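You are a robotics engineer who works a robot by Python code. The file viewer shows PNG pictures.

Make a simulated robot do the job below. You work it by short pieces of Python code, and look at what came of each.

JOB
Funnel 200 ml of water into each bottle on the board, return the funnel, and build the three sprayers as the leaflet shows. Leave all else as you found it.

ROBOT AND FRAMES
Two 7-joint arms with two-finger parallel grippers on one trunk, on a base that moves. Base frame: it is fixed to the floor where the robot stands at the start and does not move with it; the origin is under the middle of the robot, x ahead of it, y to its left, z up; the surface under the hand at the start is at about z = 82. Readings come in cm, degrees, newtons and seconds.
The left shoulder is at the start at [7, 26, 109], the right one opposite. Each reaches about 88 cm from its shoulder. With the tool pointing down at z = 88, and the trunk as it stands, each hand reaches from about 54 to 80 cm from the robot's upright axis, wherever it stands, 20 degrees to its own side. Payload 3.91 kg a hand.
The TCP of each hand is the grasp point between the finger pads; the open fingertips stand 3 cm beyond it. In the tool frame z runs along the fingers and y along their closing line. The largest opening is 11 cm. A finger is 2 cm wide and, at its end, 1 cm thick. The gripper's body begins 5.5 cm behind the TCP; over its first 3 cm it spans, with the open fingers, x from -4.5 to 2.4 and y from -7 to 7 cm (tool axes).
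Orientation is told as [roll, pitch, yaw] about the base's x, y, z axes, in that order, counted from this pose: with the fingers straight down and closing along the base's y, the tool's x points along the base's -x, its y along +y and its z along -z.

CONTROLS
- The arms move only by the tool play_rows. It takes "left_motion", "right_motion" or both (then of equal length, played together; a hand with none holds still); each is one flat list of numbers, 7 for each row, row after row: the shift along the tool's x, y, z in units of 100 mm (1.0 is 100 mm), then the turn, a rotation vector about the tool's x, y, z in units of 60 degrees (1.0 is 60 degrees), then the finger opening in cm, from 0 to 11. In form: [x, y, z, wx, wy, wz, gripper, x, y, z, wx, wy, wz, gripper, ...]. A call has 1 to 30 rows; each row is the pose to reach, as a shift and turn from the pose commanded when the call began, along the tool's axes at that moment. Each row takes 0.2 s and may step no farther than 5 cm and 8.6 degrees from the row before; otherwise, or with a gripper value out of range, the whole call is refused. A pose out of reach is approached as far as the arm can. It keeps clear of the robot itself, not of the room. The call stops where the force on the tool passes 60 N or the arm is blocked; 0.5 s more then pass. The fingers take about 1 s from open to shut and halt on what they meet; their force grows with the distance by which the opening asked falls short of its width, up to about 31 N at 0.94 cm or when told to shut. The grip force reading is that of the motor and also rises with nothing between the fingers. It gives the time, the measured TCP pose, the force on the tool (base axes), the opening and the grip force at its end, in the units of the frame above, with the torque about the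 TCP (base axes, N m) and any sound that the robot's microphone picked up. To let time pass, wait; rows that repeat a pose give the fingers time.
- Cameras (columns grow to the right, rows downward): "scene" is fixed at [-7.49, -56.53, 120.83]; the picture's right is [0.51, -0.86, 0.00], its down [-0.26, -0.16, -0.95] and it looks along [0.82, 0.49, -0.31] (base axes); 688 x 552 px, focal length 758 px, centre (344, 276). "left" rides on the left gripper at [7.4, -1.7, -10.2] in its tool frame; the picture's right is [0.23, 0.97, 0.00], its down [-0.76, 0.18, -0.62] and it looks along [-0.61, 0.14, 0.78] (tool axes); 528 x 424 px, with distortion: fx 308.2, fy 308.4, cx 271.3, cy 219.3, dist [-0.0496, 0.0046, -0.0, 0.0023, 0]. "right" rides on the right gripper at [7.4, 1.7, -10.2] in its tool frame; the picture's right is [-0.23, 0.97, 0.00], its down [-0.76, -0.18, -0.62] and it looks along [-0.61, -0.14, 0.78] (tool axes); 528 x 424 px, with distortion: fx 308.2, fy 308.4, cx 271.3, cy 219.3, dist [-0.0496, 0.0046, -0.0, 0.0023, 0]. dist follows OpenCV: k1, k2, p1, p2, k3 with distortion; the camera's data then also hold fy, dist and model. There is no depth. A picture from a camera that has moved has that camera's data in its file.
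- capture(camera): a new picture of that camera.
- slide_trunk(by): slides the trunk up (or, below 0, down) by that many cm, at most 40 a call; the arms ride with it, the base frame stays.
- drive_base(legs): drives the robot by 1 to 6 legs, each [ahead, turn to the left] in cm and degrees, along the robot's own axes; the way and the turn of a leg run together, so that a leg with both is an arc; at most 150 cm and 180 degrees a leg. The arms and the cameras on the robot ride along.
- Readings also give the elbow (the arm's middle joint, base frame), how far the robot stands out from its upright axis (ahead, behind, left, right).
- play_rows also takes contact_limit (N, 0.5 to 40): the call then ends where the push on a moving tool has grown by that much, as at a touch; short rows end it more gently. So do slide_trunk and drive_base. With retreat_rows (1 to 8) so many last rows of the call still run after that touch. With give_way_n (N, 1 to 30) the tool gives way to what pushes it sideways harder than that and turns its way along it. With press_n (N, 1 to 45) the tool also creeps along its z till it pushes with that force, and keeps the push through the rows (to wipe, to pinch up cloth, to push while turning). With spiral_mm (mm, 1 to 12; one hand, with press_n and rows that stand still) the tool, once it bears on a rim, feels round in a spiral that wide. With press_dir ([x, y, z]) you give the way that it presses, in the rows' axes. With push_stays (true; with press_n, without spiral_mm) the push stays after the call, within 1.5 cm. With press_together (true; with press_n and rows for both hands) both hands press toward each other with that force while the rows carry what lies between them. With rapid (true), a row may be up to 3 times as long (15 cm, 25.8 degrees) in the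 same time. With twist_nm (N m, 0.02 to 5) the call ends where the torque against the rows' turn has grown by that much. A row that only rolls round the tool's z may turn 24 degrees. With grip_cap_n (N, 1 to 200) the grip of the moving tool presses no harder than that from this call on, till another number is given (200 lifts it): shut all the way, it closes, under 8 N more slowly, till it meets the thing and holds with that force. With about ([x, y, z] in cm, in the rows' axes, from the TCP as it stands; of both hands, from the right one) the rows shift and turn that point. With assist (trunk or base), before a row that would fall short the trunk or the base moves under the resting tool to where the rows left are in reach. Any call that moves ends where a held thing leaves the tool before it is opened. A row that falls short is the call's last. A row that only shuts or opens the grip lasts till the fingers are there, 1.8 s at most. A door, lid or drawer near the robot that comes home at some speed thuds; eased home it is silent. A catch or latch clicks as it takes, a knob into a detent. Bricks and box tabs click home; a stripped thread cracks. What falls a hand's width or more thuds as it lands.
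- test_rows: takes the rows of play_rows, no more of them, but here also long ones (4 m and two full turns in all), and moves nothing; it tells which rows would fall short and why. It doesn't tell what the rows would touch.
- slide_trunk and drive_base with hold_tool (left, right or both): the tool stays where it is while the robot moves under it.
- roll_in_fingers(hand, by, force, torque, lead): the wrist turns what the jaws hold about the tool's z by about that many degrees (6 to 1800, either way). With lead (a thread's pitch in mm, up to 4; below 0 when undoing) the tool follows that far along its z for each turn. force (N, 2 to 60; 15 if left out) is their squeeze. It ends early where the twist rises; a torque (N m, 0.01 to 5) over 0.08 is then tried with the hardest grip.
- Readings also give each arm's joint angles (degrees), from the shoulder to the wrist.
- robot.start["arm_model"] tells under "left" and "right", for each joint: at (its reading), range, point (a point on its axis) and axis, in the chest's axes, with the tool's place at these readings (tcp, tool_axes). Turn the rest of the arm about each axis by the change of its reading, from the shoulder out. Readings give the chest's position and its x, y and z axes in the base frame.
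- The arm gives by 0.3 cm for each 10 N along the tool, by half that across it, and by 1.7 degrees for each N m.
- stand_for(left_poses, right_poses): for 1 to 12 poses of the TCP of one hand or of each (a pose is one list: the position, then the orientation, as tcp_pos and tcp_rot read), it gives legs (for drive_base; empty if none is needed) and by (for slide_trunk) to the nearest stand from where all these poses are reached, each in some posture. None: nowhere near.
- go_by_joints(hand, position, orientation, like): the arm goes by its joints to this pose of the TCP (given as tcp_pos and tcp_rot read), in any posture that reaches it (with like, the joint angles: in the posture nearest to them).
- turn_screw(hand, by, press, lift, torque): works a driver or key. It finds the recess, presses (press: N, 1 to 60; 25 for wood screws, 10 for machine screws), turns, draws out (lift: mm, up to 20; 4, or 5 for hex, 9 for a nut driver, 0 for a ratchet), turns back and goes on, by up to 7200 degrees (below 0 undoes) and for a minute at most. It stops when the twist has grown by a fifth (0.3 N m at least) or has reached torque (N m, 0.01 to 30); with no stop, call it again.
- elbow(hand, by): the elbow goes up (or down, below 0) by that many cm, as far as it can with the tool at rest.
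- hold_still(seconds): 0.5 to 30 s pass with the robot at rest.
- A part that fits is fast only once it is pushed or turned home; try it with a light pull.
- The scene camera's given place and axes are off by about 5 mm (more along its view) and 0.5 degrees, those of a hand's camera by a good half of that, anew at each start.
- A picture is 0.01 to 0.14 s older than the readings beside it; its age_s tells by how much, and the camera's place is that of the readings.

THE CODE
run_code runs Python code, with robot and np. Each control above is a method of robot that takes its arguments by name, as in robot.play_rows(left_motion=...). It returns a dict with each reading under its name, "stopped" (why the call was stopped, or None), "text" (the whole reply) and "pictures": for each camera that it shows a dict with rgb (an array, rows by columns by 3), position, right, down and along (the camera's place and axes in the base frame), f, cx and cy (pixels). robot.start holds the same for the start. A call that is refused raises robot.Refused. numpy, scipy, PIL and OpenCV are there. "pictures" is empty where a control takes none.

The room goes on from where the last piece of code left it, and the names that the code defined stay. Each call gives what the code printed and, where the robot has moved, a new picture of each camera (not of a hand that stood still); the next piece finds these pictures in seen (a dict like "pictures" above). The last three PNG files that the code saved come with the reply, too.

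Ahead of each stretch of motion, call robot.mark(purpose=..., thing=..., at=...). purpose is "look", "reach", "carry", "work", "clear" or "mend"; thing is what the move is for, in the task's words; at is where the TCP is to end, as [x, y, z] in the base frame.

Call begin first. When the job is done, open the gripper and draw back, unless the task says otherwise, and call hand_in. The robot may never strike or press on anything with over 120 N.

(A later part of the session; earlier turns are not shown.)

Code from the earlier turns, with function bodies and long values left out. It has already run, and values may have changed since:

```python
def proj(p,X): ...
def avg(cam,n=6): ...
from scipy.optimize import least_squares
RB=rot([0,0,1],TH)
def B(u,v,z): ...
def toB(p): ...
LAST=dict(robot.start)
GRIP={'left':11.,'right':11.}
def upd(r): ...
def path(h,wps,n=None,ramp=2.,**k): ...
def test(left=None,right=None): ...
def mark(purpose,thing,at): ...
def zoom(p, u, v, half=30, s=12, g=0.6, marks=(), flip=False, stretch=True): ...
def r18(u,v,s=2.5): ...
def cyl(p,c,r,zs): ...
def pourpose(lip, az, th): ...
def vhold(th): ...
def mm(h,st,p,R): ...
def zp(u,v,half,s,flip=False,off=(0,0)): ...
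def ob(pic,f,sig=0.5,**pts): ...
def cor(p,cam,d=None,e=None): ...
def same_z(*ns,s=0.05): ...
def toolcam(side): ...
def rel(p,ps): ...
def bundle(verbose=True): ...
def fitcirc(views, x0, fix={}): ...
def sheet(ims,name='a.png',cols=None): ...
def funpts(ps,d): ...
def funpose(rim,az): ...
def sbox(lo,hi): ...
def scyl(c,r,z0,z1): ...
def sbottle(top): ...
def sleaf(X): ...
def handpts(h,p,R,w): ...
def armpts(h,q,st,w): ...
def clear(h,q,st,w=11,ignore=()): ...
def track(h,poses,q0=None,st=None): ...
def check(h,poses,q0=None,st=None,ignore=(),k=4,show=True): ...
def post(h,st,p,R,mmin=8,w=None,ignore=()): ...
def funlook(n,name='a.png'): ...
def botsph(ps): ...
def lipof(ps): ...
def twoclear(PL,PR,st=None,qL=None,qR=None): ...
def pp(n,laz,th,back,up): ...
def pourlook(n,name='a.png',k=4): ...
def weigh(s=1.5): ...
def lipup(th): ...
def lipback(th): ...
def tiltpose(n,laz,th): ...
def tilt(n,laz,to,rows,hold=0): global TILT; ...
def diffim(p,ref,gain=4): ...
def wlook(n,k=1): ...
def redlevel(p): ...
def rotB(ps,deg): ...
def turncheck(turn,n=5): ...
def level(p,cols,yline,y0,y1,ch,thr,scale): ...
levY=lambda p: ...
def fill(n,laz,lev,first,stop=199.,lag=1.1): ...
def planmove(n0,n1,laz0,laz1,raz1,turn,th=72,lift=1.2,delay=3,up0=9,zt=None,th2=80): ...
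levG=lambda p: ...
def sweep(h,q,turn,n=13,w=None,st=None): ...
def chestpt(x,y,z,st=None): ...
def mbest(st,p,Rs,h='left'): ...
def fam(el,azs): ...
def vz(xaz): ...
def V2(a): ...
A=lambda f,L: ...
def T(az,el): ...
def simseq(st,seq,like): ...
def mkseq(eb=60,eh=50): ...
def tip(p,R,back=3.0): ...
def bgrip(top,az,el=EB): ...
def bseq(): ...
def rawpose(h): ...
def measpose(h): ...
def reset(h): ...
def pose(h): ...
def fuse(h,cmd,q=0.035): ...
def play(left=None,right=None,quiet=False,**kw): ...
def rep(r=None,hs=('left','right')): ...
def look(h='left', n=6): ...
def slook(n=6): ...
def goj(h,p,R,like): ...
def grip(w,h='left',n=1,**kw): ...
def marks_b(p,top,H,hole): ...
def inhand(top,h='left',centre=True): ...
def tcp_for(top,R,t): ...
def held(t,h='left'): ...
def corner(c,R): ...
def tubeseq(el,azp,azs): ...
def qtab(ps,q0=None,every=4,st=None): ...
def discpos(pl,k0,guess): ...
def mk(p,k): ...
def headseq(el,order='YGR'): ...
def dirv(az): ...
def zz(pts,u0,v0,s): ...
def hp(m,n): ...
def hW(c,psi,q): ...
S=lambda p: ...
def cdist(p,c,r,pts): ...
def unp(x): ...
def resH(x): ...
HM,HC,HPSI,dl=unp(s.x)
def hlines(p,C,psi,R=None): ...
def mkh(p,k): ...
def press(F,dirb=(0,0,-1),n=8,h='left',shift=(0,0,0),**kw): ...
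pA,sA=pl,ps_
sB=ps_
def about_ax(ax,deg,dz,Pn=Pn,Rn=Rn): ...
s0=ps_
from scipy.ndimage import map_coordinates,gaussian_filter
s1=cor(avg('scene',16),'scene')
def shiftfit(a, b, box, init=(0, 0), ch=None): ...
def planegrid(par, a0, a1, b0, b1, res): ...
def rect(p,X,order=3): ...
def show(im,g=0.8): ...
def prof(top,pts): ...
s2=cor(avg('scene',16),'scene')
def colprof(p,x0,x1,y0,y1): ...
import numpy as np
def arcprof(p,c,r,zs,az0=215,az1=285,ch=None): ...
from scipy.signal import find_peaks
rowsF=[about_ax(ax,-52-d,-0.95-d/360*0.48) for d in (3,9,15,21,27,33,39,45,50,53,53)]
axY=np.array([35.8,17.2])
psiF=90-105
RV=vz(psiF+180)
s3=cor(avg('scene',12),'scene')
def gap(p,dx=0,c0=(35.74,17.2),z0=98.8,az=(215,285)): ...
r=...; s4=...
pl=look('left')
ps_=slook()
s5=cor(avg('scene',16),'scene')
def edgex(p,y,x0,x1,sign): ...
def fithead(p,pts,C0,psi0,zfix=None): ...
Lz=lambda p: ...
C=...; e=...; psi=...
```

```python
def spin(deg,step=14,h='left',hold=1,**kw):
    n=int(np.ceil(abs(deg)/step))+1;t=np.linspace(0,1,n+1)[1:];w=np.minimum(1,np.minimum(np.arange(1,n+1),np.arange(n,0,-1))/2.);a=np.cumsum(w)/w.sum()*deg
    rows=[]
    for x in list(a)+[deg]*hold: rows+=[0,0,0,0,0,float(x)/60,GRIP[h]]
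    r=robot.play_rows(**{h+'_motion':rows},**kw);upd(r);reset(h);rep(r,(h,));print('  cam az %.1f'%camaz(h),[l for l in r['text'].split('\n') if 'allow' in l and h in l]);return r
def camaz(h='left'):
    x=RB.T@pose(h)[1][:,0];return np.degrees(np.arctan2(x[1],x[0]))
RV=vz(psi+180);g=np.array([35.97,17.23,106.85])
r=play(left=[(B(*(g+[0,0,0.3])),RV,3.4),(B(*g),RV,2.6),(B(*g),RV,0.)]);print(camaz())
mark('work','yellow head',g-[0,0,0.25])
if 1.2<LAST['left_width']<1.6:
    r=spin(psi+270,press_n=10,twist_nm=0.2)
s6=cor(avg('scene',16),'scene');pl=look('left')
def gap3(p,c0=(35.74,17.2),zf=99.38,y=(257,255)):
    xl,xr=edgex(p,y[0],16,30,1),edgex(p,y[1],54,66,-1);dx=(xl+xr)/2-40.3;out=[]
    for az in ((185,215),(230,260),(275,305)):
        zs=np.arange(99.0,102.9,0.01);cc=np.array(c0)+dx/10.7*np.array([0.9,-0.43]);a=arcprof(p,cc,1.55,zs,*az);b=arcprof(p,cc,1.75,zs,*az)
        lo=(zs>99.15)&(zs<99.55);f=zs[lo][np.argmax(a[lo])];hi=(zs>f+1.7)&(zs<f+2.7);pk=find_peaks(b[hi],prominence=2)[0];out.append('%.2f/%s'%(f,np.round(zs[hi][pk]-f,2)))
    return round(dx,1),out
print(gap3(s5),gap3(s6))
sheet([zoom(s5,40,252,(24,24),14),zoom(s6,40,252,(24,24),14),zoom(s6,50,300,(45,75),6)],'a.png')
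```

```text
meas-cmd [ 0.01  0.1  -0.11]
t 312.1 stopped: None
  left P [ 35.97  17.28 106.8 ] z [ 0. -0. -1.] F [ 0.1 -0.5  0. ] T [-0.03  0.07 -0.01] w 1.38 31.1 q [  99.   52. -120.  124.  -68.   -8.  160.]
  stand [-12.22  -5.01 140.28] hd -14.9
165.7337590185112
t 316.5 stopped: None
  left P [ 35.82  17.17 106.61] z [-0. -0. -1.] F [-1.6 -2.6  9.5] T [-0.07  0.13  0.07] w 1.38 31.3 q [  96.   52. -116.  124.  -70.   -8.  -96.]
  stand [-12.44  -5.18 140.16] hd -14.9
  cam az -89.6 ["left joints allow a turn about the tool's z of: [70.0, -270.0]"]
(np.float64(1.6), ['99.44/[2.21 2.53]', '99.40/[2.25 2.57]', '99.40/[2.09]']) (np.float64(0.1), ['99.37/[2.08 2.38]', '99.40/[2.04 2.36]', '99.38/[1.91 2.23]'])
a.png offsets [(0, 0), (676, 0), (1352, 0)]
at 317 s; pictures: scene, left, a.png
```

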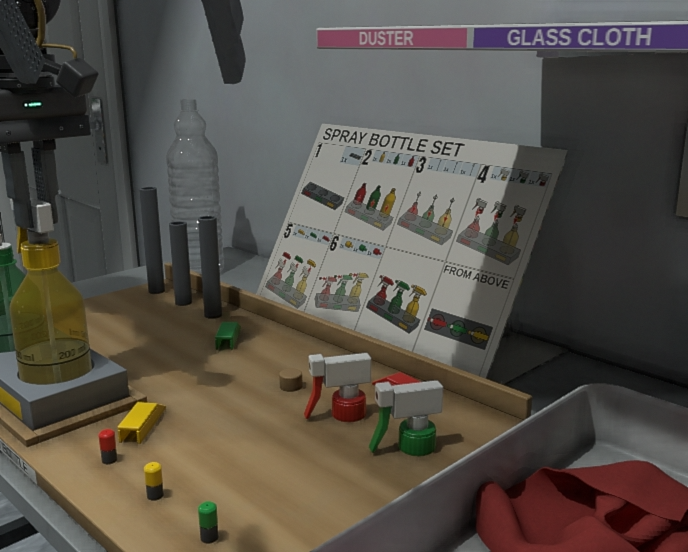

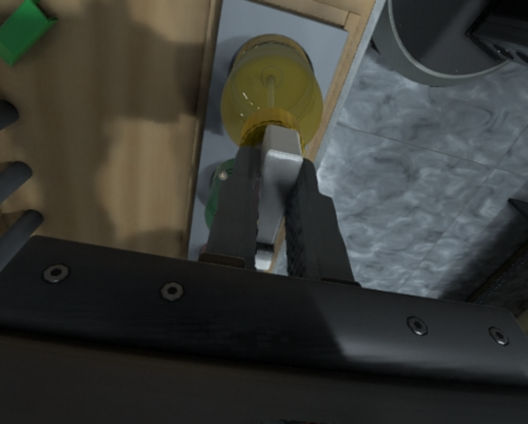

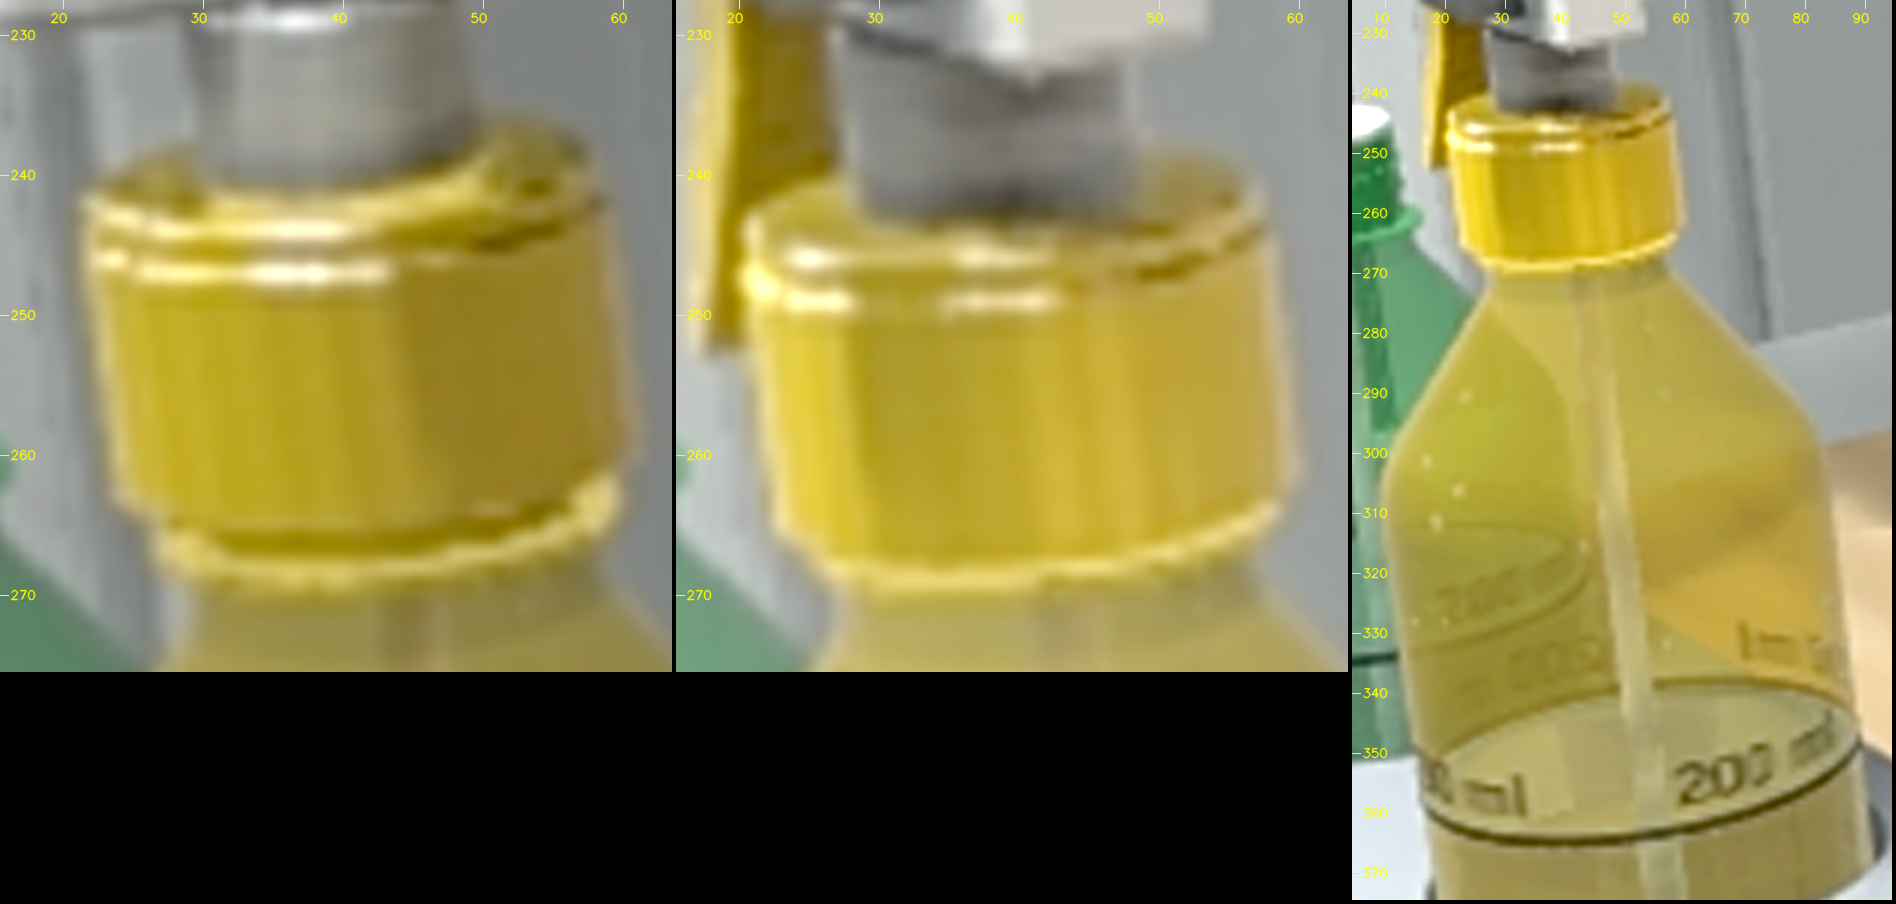

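```python
r=spin(62,step=8,press_n=28,twist_nm=0.35,hold=2)
s7=cor(avg('scene',16),'scene');pl=look('left')
print(gap3(s6),gap3(s7))
sheet([zoom(s6,50,300,(45,75),6),zoom(s7,40,252,(24,24),14),zoom(s7,50,300,(45,75),6)],'a.png')
```

```text
t 319.0 stopped: None
  left P [ 35.78  17.15 106.5 ] z [-0. -0. -1.] F [-4.3  1.  27. ] T [0.09 0.22 0.04] w 1.38 31.1 q [  96.   52. -116.  123.  -70.   -8. -158.]
  stand [-12.63  -5.27 140.15] hd -14.9
  cam az -152.0 ["left joints allow a turn about the tool's z of: [10.0, -330.0]"]
(np.float64(0.1), ['99.37/[2.08 2.38]', '99.40/[2.04 2.36]', '99.38/[1.91 2.23]']) (np.float64(0.7), ['99.31/[2.03 2.4 ]', '99.33/[1.99 2.31]', '99.30/[2.   2.32]'])
a.png offsets [(0, 0), (544, 0), (1220, 0)]
at 319 s; pictures: scene, left, a.png
```

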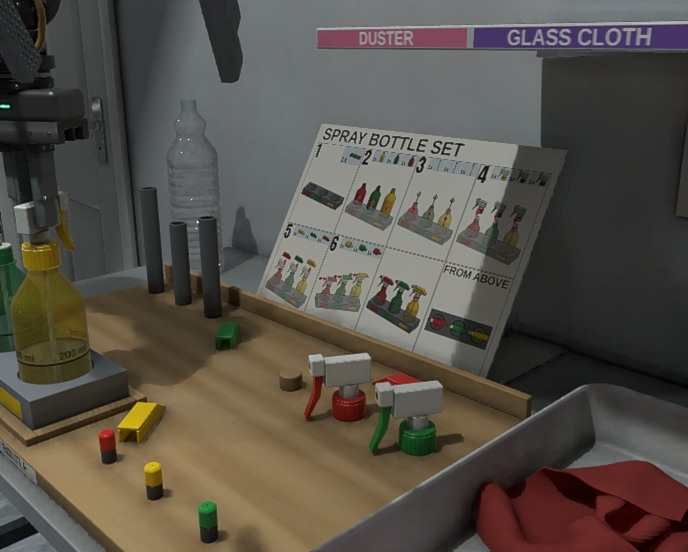

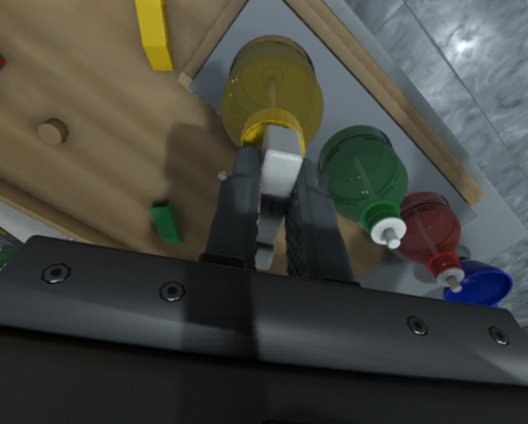

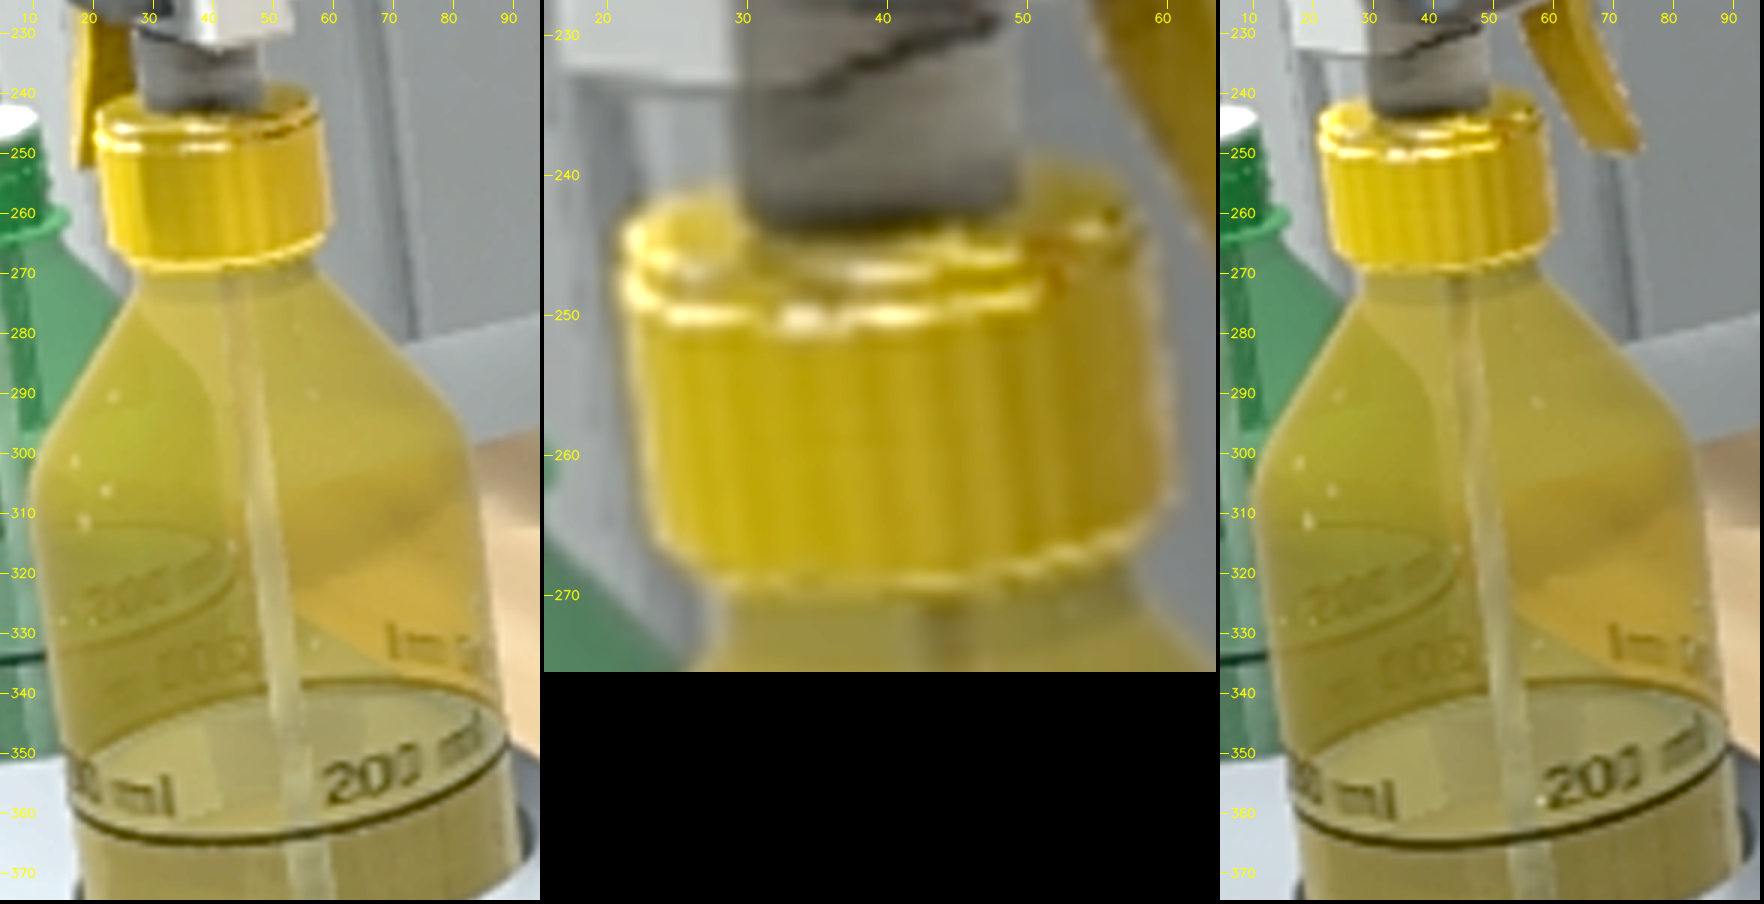

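```python
rep(hs=('left',))
mark('work','yellow head',[35.85,17.2,106.55])
# take the press off (about 27 N/cm), then open and roll back
r=robot.play_rows(left_motion=[0,0,-0.05,0,0,0,0., 0,0,-0.1,0,0,0,0., 0,0,-0.105,0,0,0,9.5]);upd(r);GRIP['left']=9.5;reset('left');rep(r,('left',))
s8_=slook()
if LAST['left_width']>9:
    r=spin(-180,step=22,hold=0)
pl=look('left');ps_=slook()
sheet([zoom(pl,270,150,(120,130),5),zoom(ps_,45,235,(45,55),7)],'a.png')
```

```text
left P [ 35.78  17.15 106.5 ] z [-0. -0. -1.] F [-4.3  1.  27. ] T [0.09 0.22 0.04] w 1.38 31.1 q [  96.   52. -116.  123.  -70.   -8. -158.]
  stand [-12.63  -5.27 140.15] hd -14.9
t 320.5 stopped: None
  left P [ 35.97  17.35 106.33] z [-0.   -0.01 -1.  ] F [-0.4  1.4  0. ] T [-0.02 -0.01  0.  ] w 9.51 0.1 q [  96.   52. -116.  124.  -70.   -9. -158.]
  stand [-12.3   -5.15 140.15] hd -14.9
t 323.0 stopped: None
  left P [ 35.98  17.37 106.37] z [ 0.  0. -1.] F [ 0.   0.6 -0.2] T [-0.02 -0.01 -0.02] w 9.51 0.0 q [  95.   53. -115.  124.  -71.   -9.   22.]
  stand [-12.24  -5.07 140.06] hd -14.9
  cam az 28.0 ["left joints allow a turn about the tool's z of: [190.0, -150.0]"]
a.png offsets [(0, 0), (1204, 0)]
at 323 s; pictures: scene, right, left, a.png
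```

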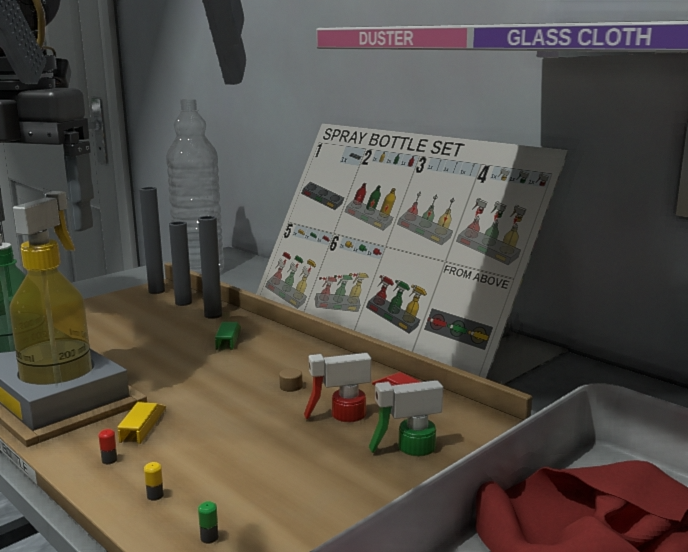

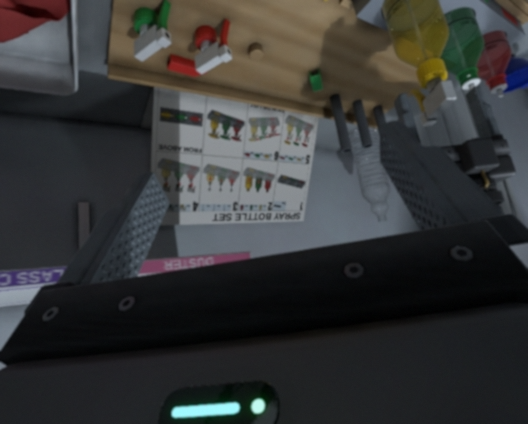

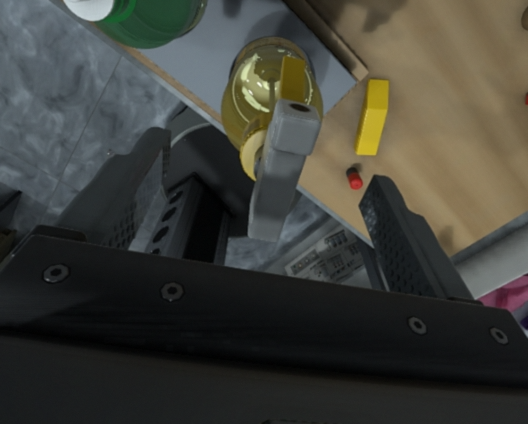

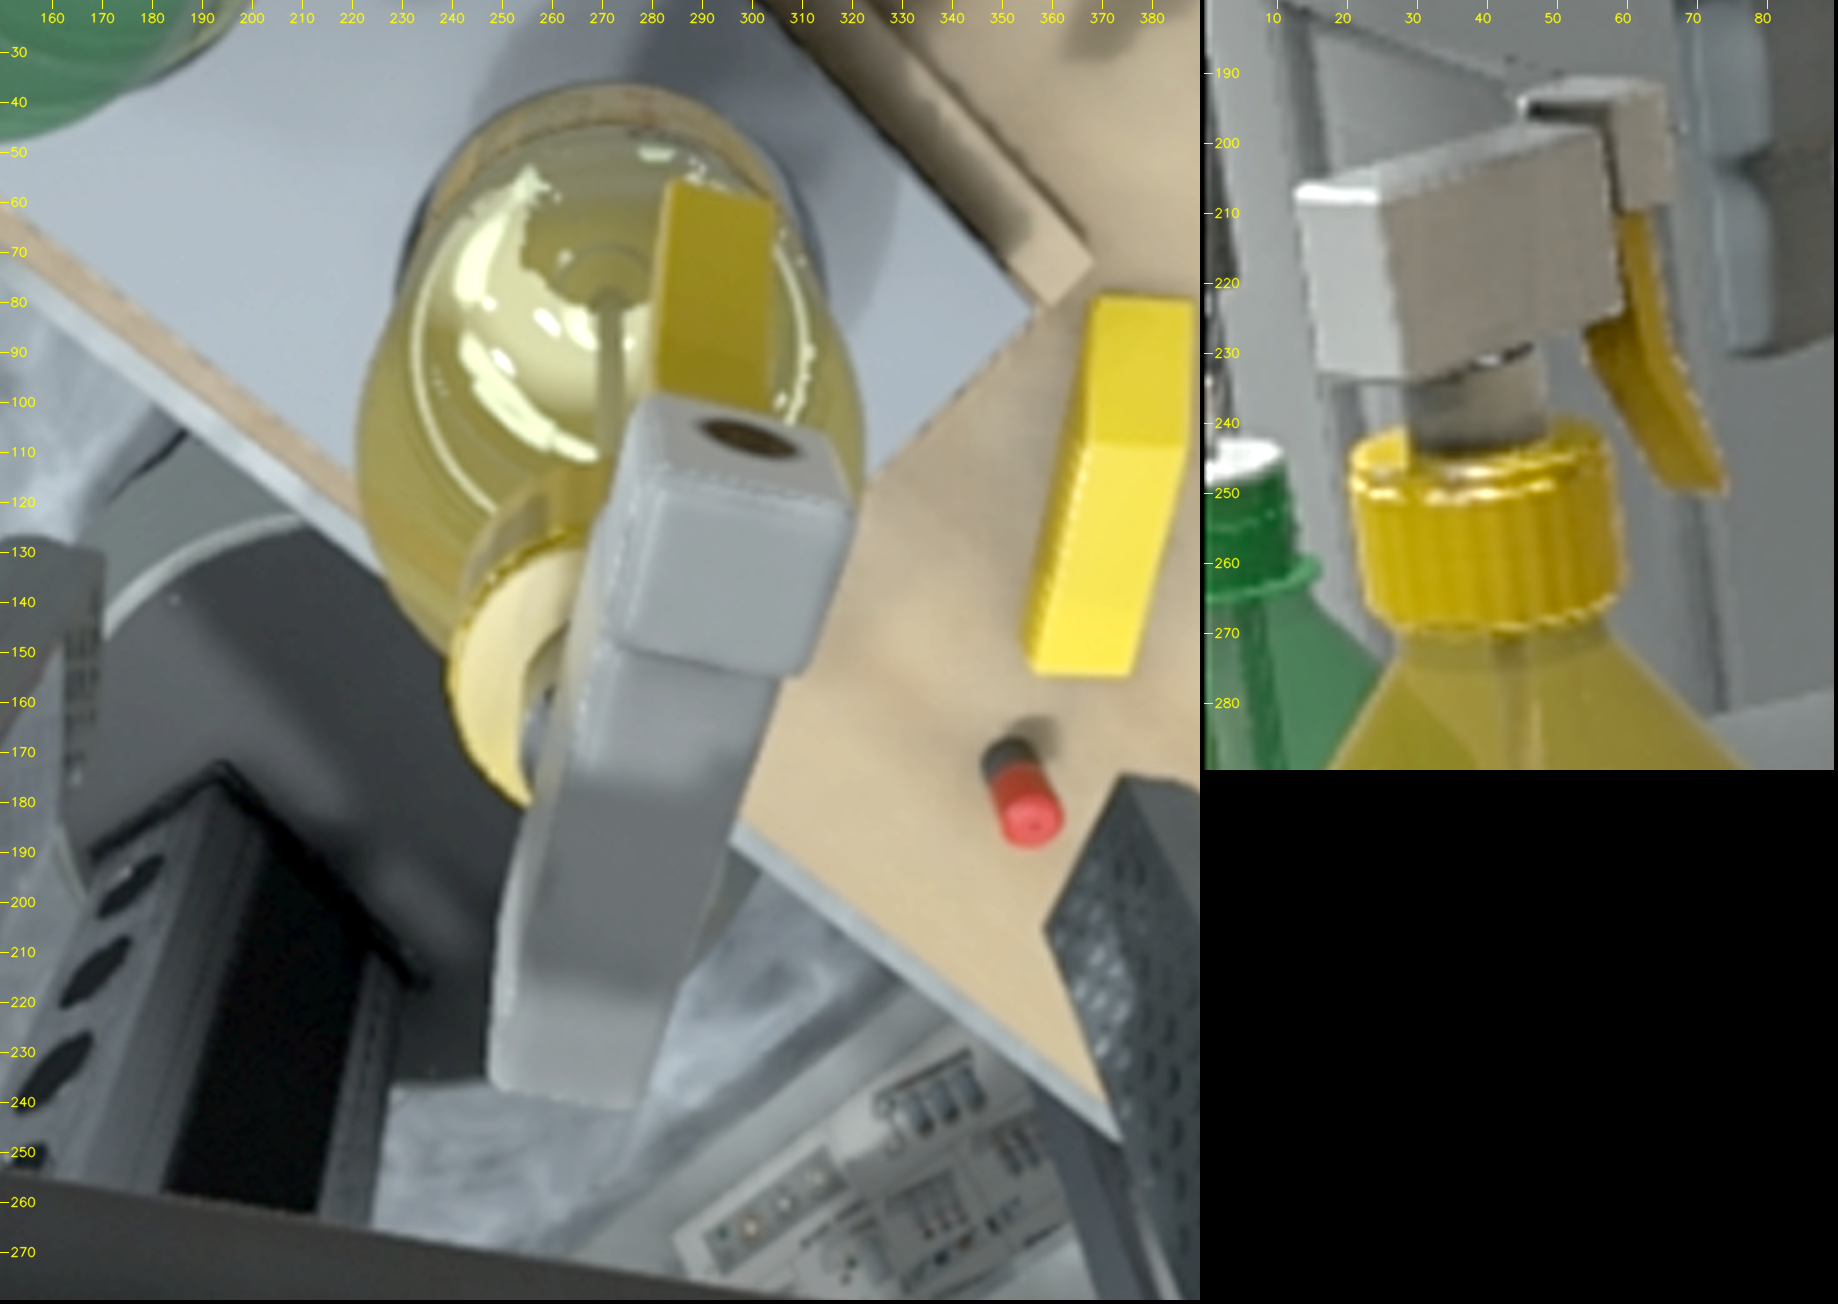

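```python
Lz=lambda p:zz(p,150,20,5)
C,psi,e=fithead(pl,dict(hole=Lz((748,440)),bBFn=Lz((640,392)),bBFf=Lz((825,425)),bTFn=Lz((625,468)),bTFf=Lz((858,505)),bTBn=Lz((608,640)),bTBf=Lz((805,678)),TBn=Lz((492,1085)),TBf=Lz((645,1110))),[35.8,17.2,99.5],28,99.5)
print(C,psi,e)
Pn=toB(pose('left')[0]);d=np.clip(C[:2]-Pn[:2],-0.4,0.4)
g=np.r_[Pn[:2]+d,106.55];RV=vz(psi)
r=play(left=[(B(*g),RV,6.),(B(*g),RV,0.)]);
if 1.2<LAST['left_width']<1.6:
    r=spin(180,step=10,press_n=20,twist_nm=0.25,hold=1)
s9=cor(avg('scene',16),'scene');pl=look('left')
print(gap3(s7),gap3(s9))
sheet([zoom(s7,50,300,(45,75),6),zoom(s9,40,252,(24,24),14),zoom(s9,50,300,(45,75),6)],'a.png')
```

```text
[35.86 17.12 99.45] 28.895832613246117 [-1.7  0.7 -1.1 -0.8  0.6  1.2  2.8 -0.8 -0.2  1.2 -1.6 -1.5 -0.  -1.  -0.   0.7  1.1  0.7 -0.5]
  meas-cmd [-0.01  0.01  0.12]
t 324.0 stopped: None
  left P [ 35.86  17.13 106.62] z [-0. -0. -1.] F [-0.8  1.   0.3] T [-0.01 -0.   -0.01] w 1.39 31.4 q [  95.   53. -114.  124.  -71.   -8.   23.]
  stand [-12.25  -5.1  140.06] hd -14.9
t 329.4 stopped: None
  left P [ 35.8   17.02 106.55] z [ 0. -0. -1.] F [-0.9 -0.2 19.3] T [0.22 0.05 0.11] w 1.39 31.0 q [  94.   53. -113.  124.  -72.   -9. -157.]
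  stand [-12.4   -5.12 139.96] hd -14.9
  cam az -150.9 ["left joints allow a turn about the tool's z of: [10.0, -330.0]"]
(np.float64(0.7), ['99.31/[2.03 2.4 ]', '99.33/[1.99 2.31]', '99.30/[2.   2.32]']) (np.float64(1.6), ['99.15/[2.03 2.42]', '99.15/[2.03 2.37]', '99.23/[1.95 2.25]'])
a.png offsets [(0, 0), (544, 0), (1220, 0)]
at 329 s; pictures: scene, left, a.png
```

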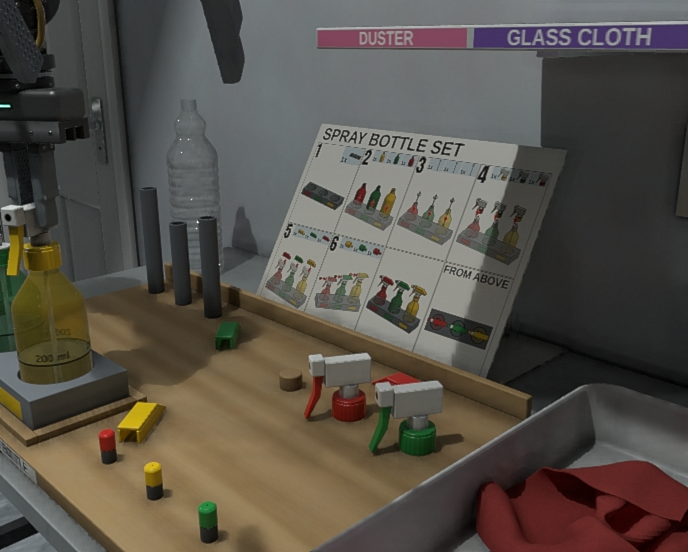

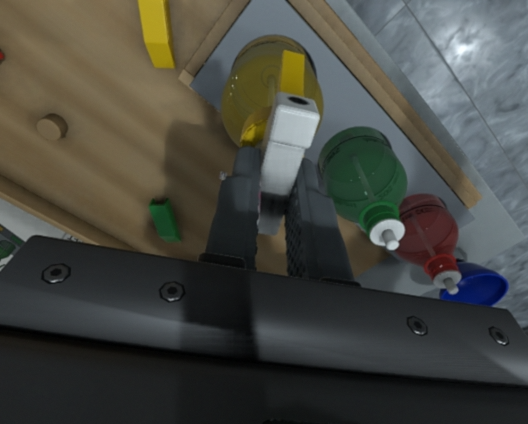

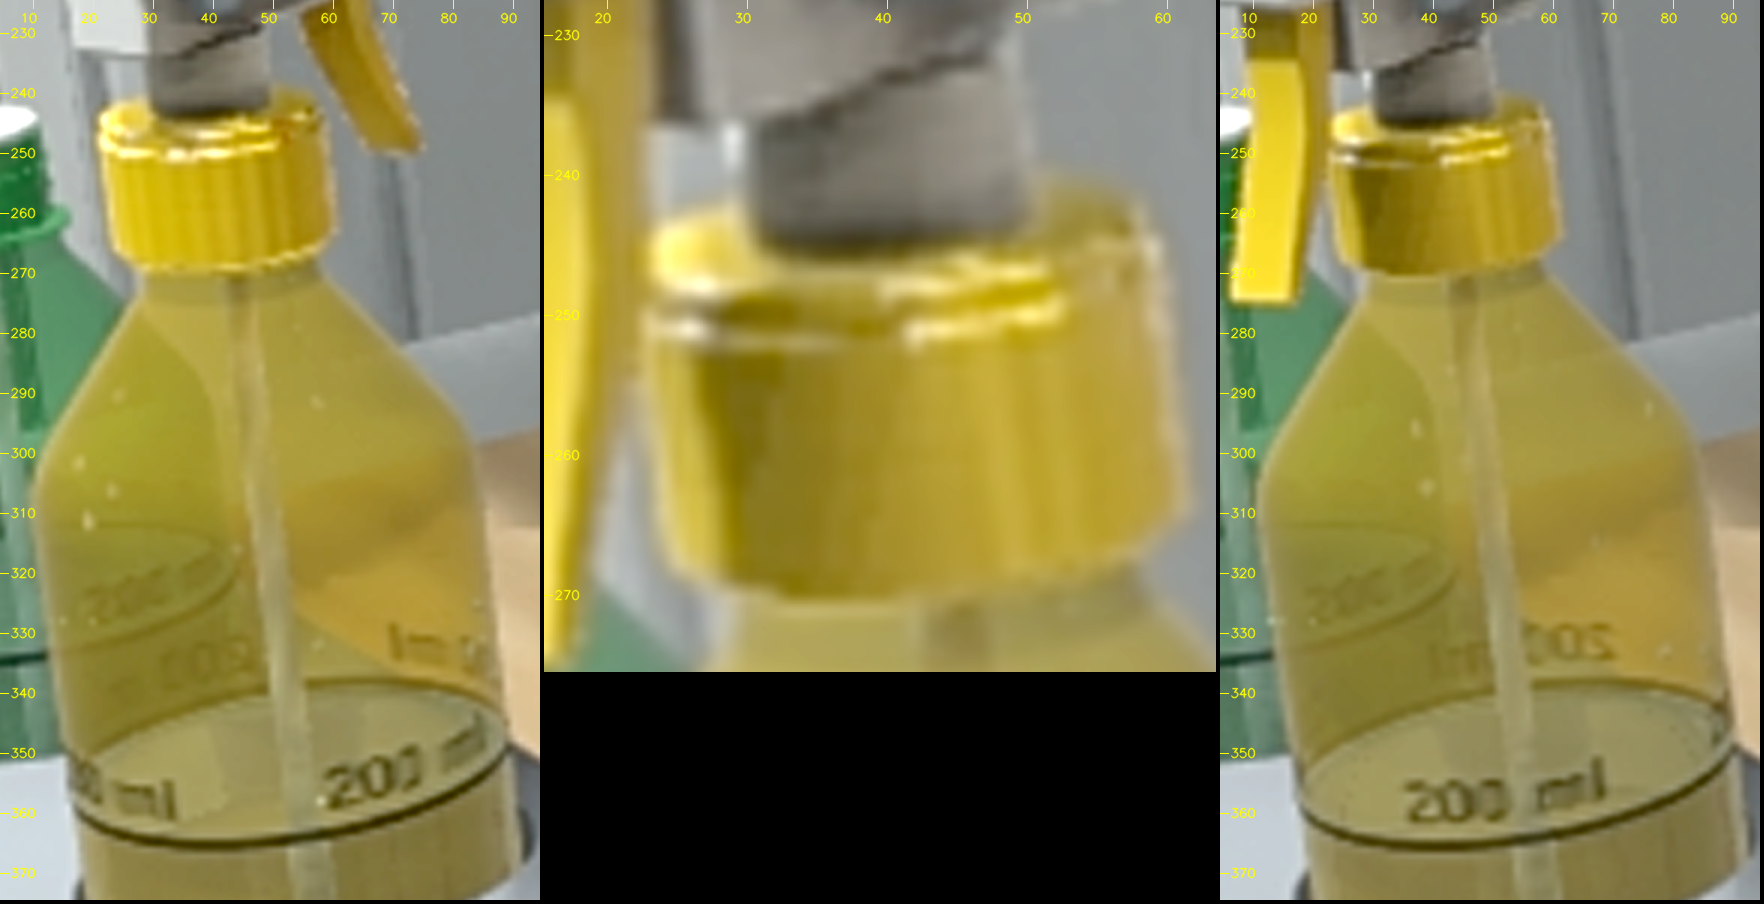

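```python
mark('work','yellow head',[35.85,17.15,106.5])
def spinz(deg,dz=0.,step=18,h='left',hold=1,pre=(),**kw):
    # roll about the tool's z, after rising dz (tool pointing down)
    n=int(np.ceil(abs(deg)/step))+1;w=np.minimum(1,np.minimum(np.arange(1,n+1),np.arange(n,0,-1))/2.);a=np.cumsum(w)/w.sum()*deg
    rows=[]
    for f in pre: rows+=[0,0,-dz*f/10,0,0,0,GRIP[h]]
    for x in list(a)+[deg]*hold: rows+=[0,0,-dz/10,0,0,float(x)/60,GRIP[h]]
    r=robot.play_rows(**{h+'_motion':rows},**kw);upd(r);reset(h);rep(r,(h,));print('  cam az %.1f'%camaz(h),r.get(h+'_mean force'));return r
back=((110-camaz())%360)
r=spinz(-back,dz=0.9,pre=(0.5,1,1),step=18)
s10=cor(avg('scene',16),'scene');pl=look('left')
print(back,gap3(s10))
sheet([zoom(s9,50,300,(45,75),6),zoom(s10,40,252,(24,24),14),zoom(s10,50,300,(45,75),6)],'a.png')
```

```text
t 334.3 stopped: None
  left P [ 35.86  17.09 106.54] z [ 0. -0. -1.] F [-0.1 -0.5 -0.1] T [0.02 0.01 0.01] w 1.39 30.7 q [  95.   52. -114.  124.  -71.   -9.  104.]
  stand [-12.2   -5.04 139.95] hd -14.9
  cam az 110.0 None
260.91025271184026 (np.float64(2.3), ['99.31/[1.89 2.21]', '99.35/[1.79 2.22]', '99.18/[2.19]'])
a.png offsets [(0, 0), (544, 0), (1220, 0)]
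at 334 s; pictures: scene, left, a.png
```

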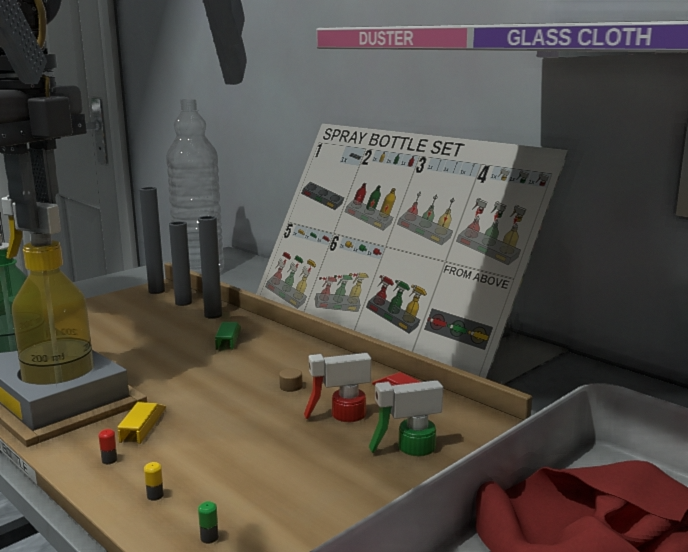

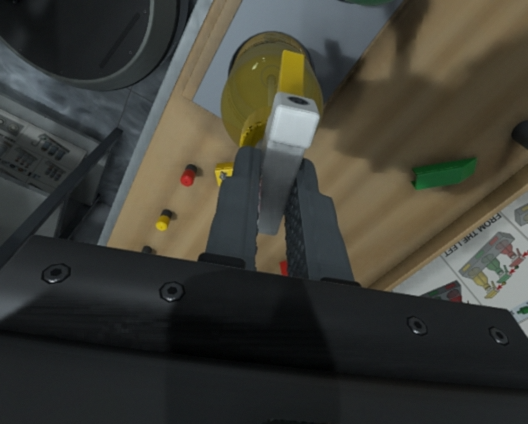

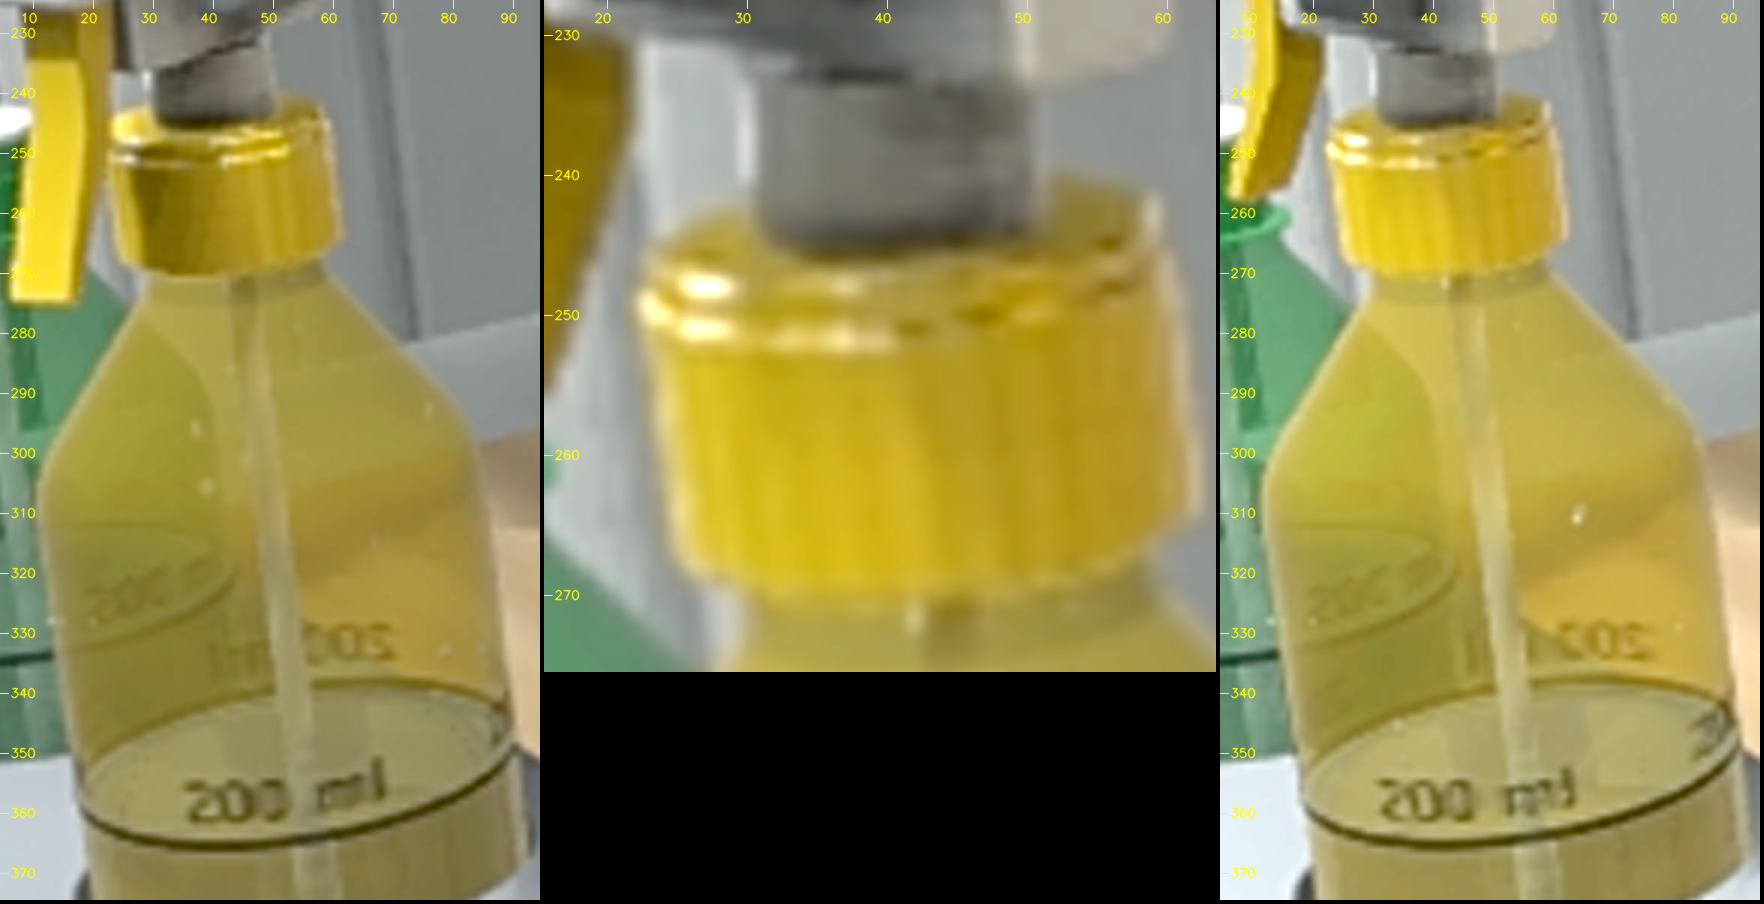

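```python
r=robot.play_rows(left_motion=[0,0,0,0,0,0,0.]*6+[0,0,0,0,0,3/60,0., 0,0,0,0,0,8/60,0., 0,0,0,0,0,13/60,0., 0,0,0,0,0,18/60,0.]+[0,0,0,0,0,20/60,0.]*3,press_n=42,twist_nm=0.6);upd(r);reset('left');rep(r,('left',));print(camaz())
s11=cor(avg('scene',16),'scene');pl=look('left')
print(gap3(s11))
sheet([zoom(s10,50,300,(45,75),6),zoom(s11,40,252,(24,24),14),zoom(s11,50,300,(45,75),6)],'a.png')
```

```text
t 337.9 stopped: None
  left P [ 35.95  16.92 106.49] z [ 0.01 -0.   -1.  ] F [ 1.6  4.  42.5] T [0.07 0.05 0.38] w 1.4 31.1 q [  94.   52. -114.  123.  -71.   -9.   85.]
  stand [-12.72  -5.25 140.04] hd -14.9
90.64716030286813
(np.float64(3.0), ['99.15/[2.   2.33]', '99.32/[1.82 2.15]', '99.16/[2.18]'])
a.png offsets [(0, 0), (544, 0), (1220, 0)]
at 338 s; pictures: scene, right, left, a.png
```

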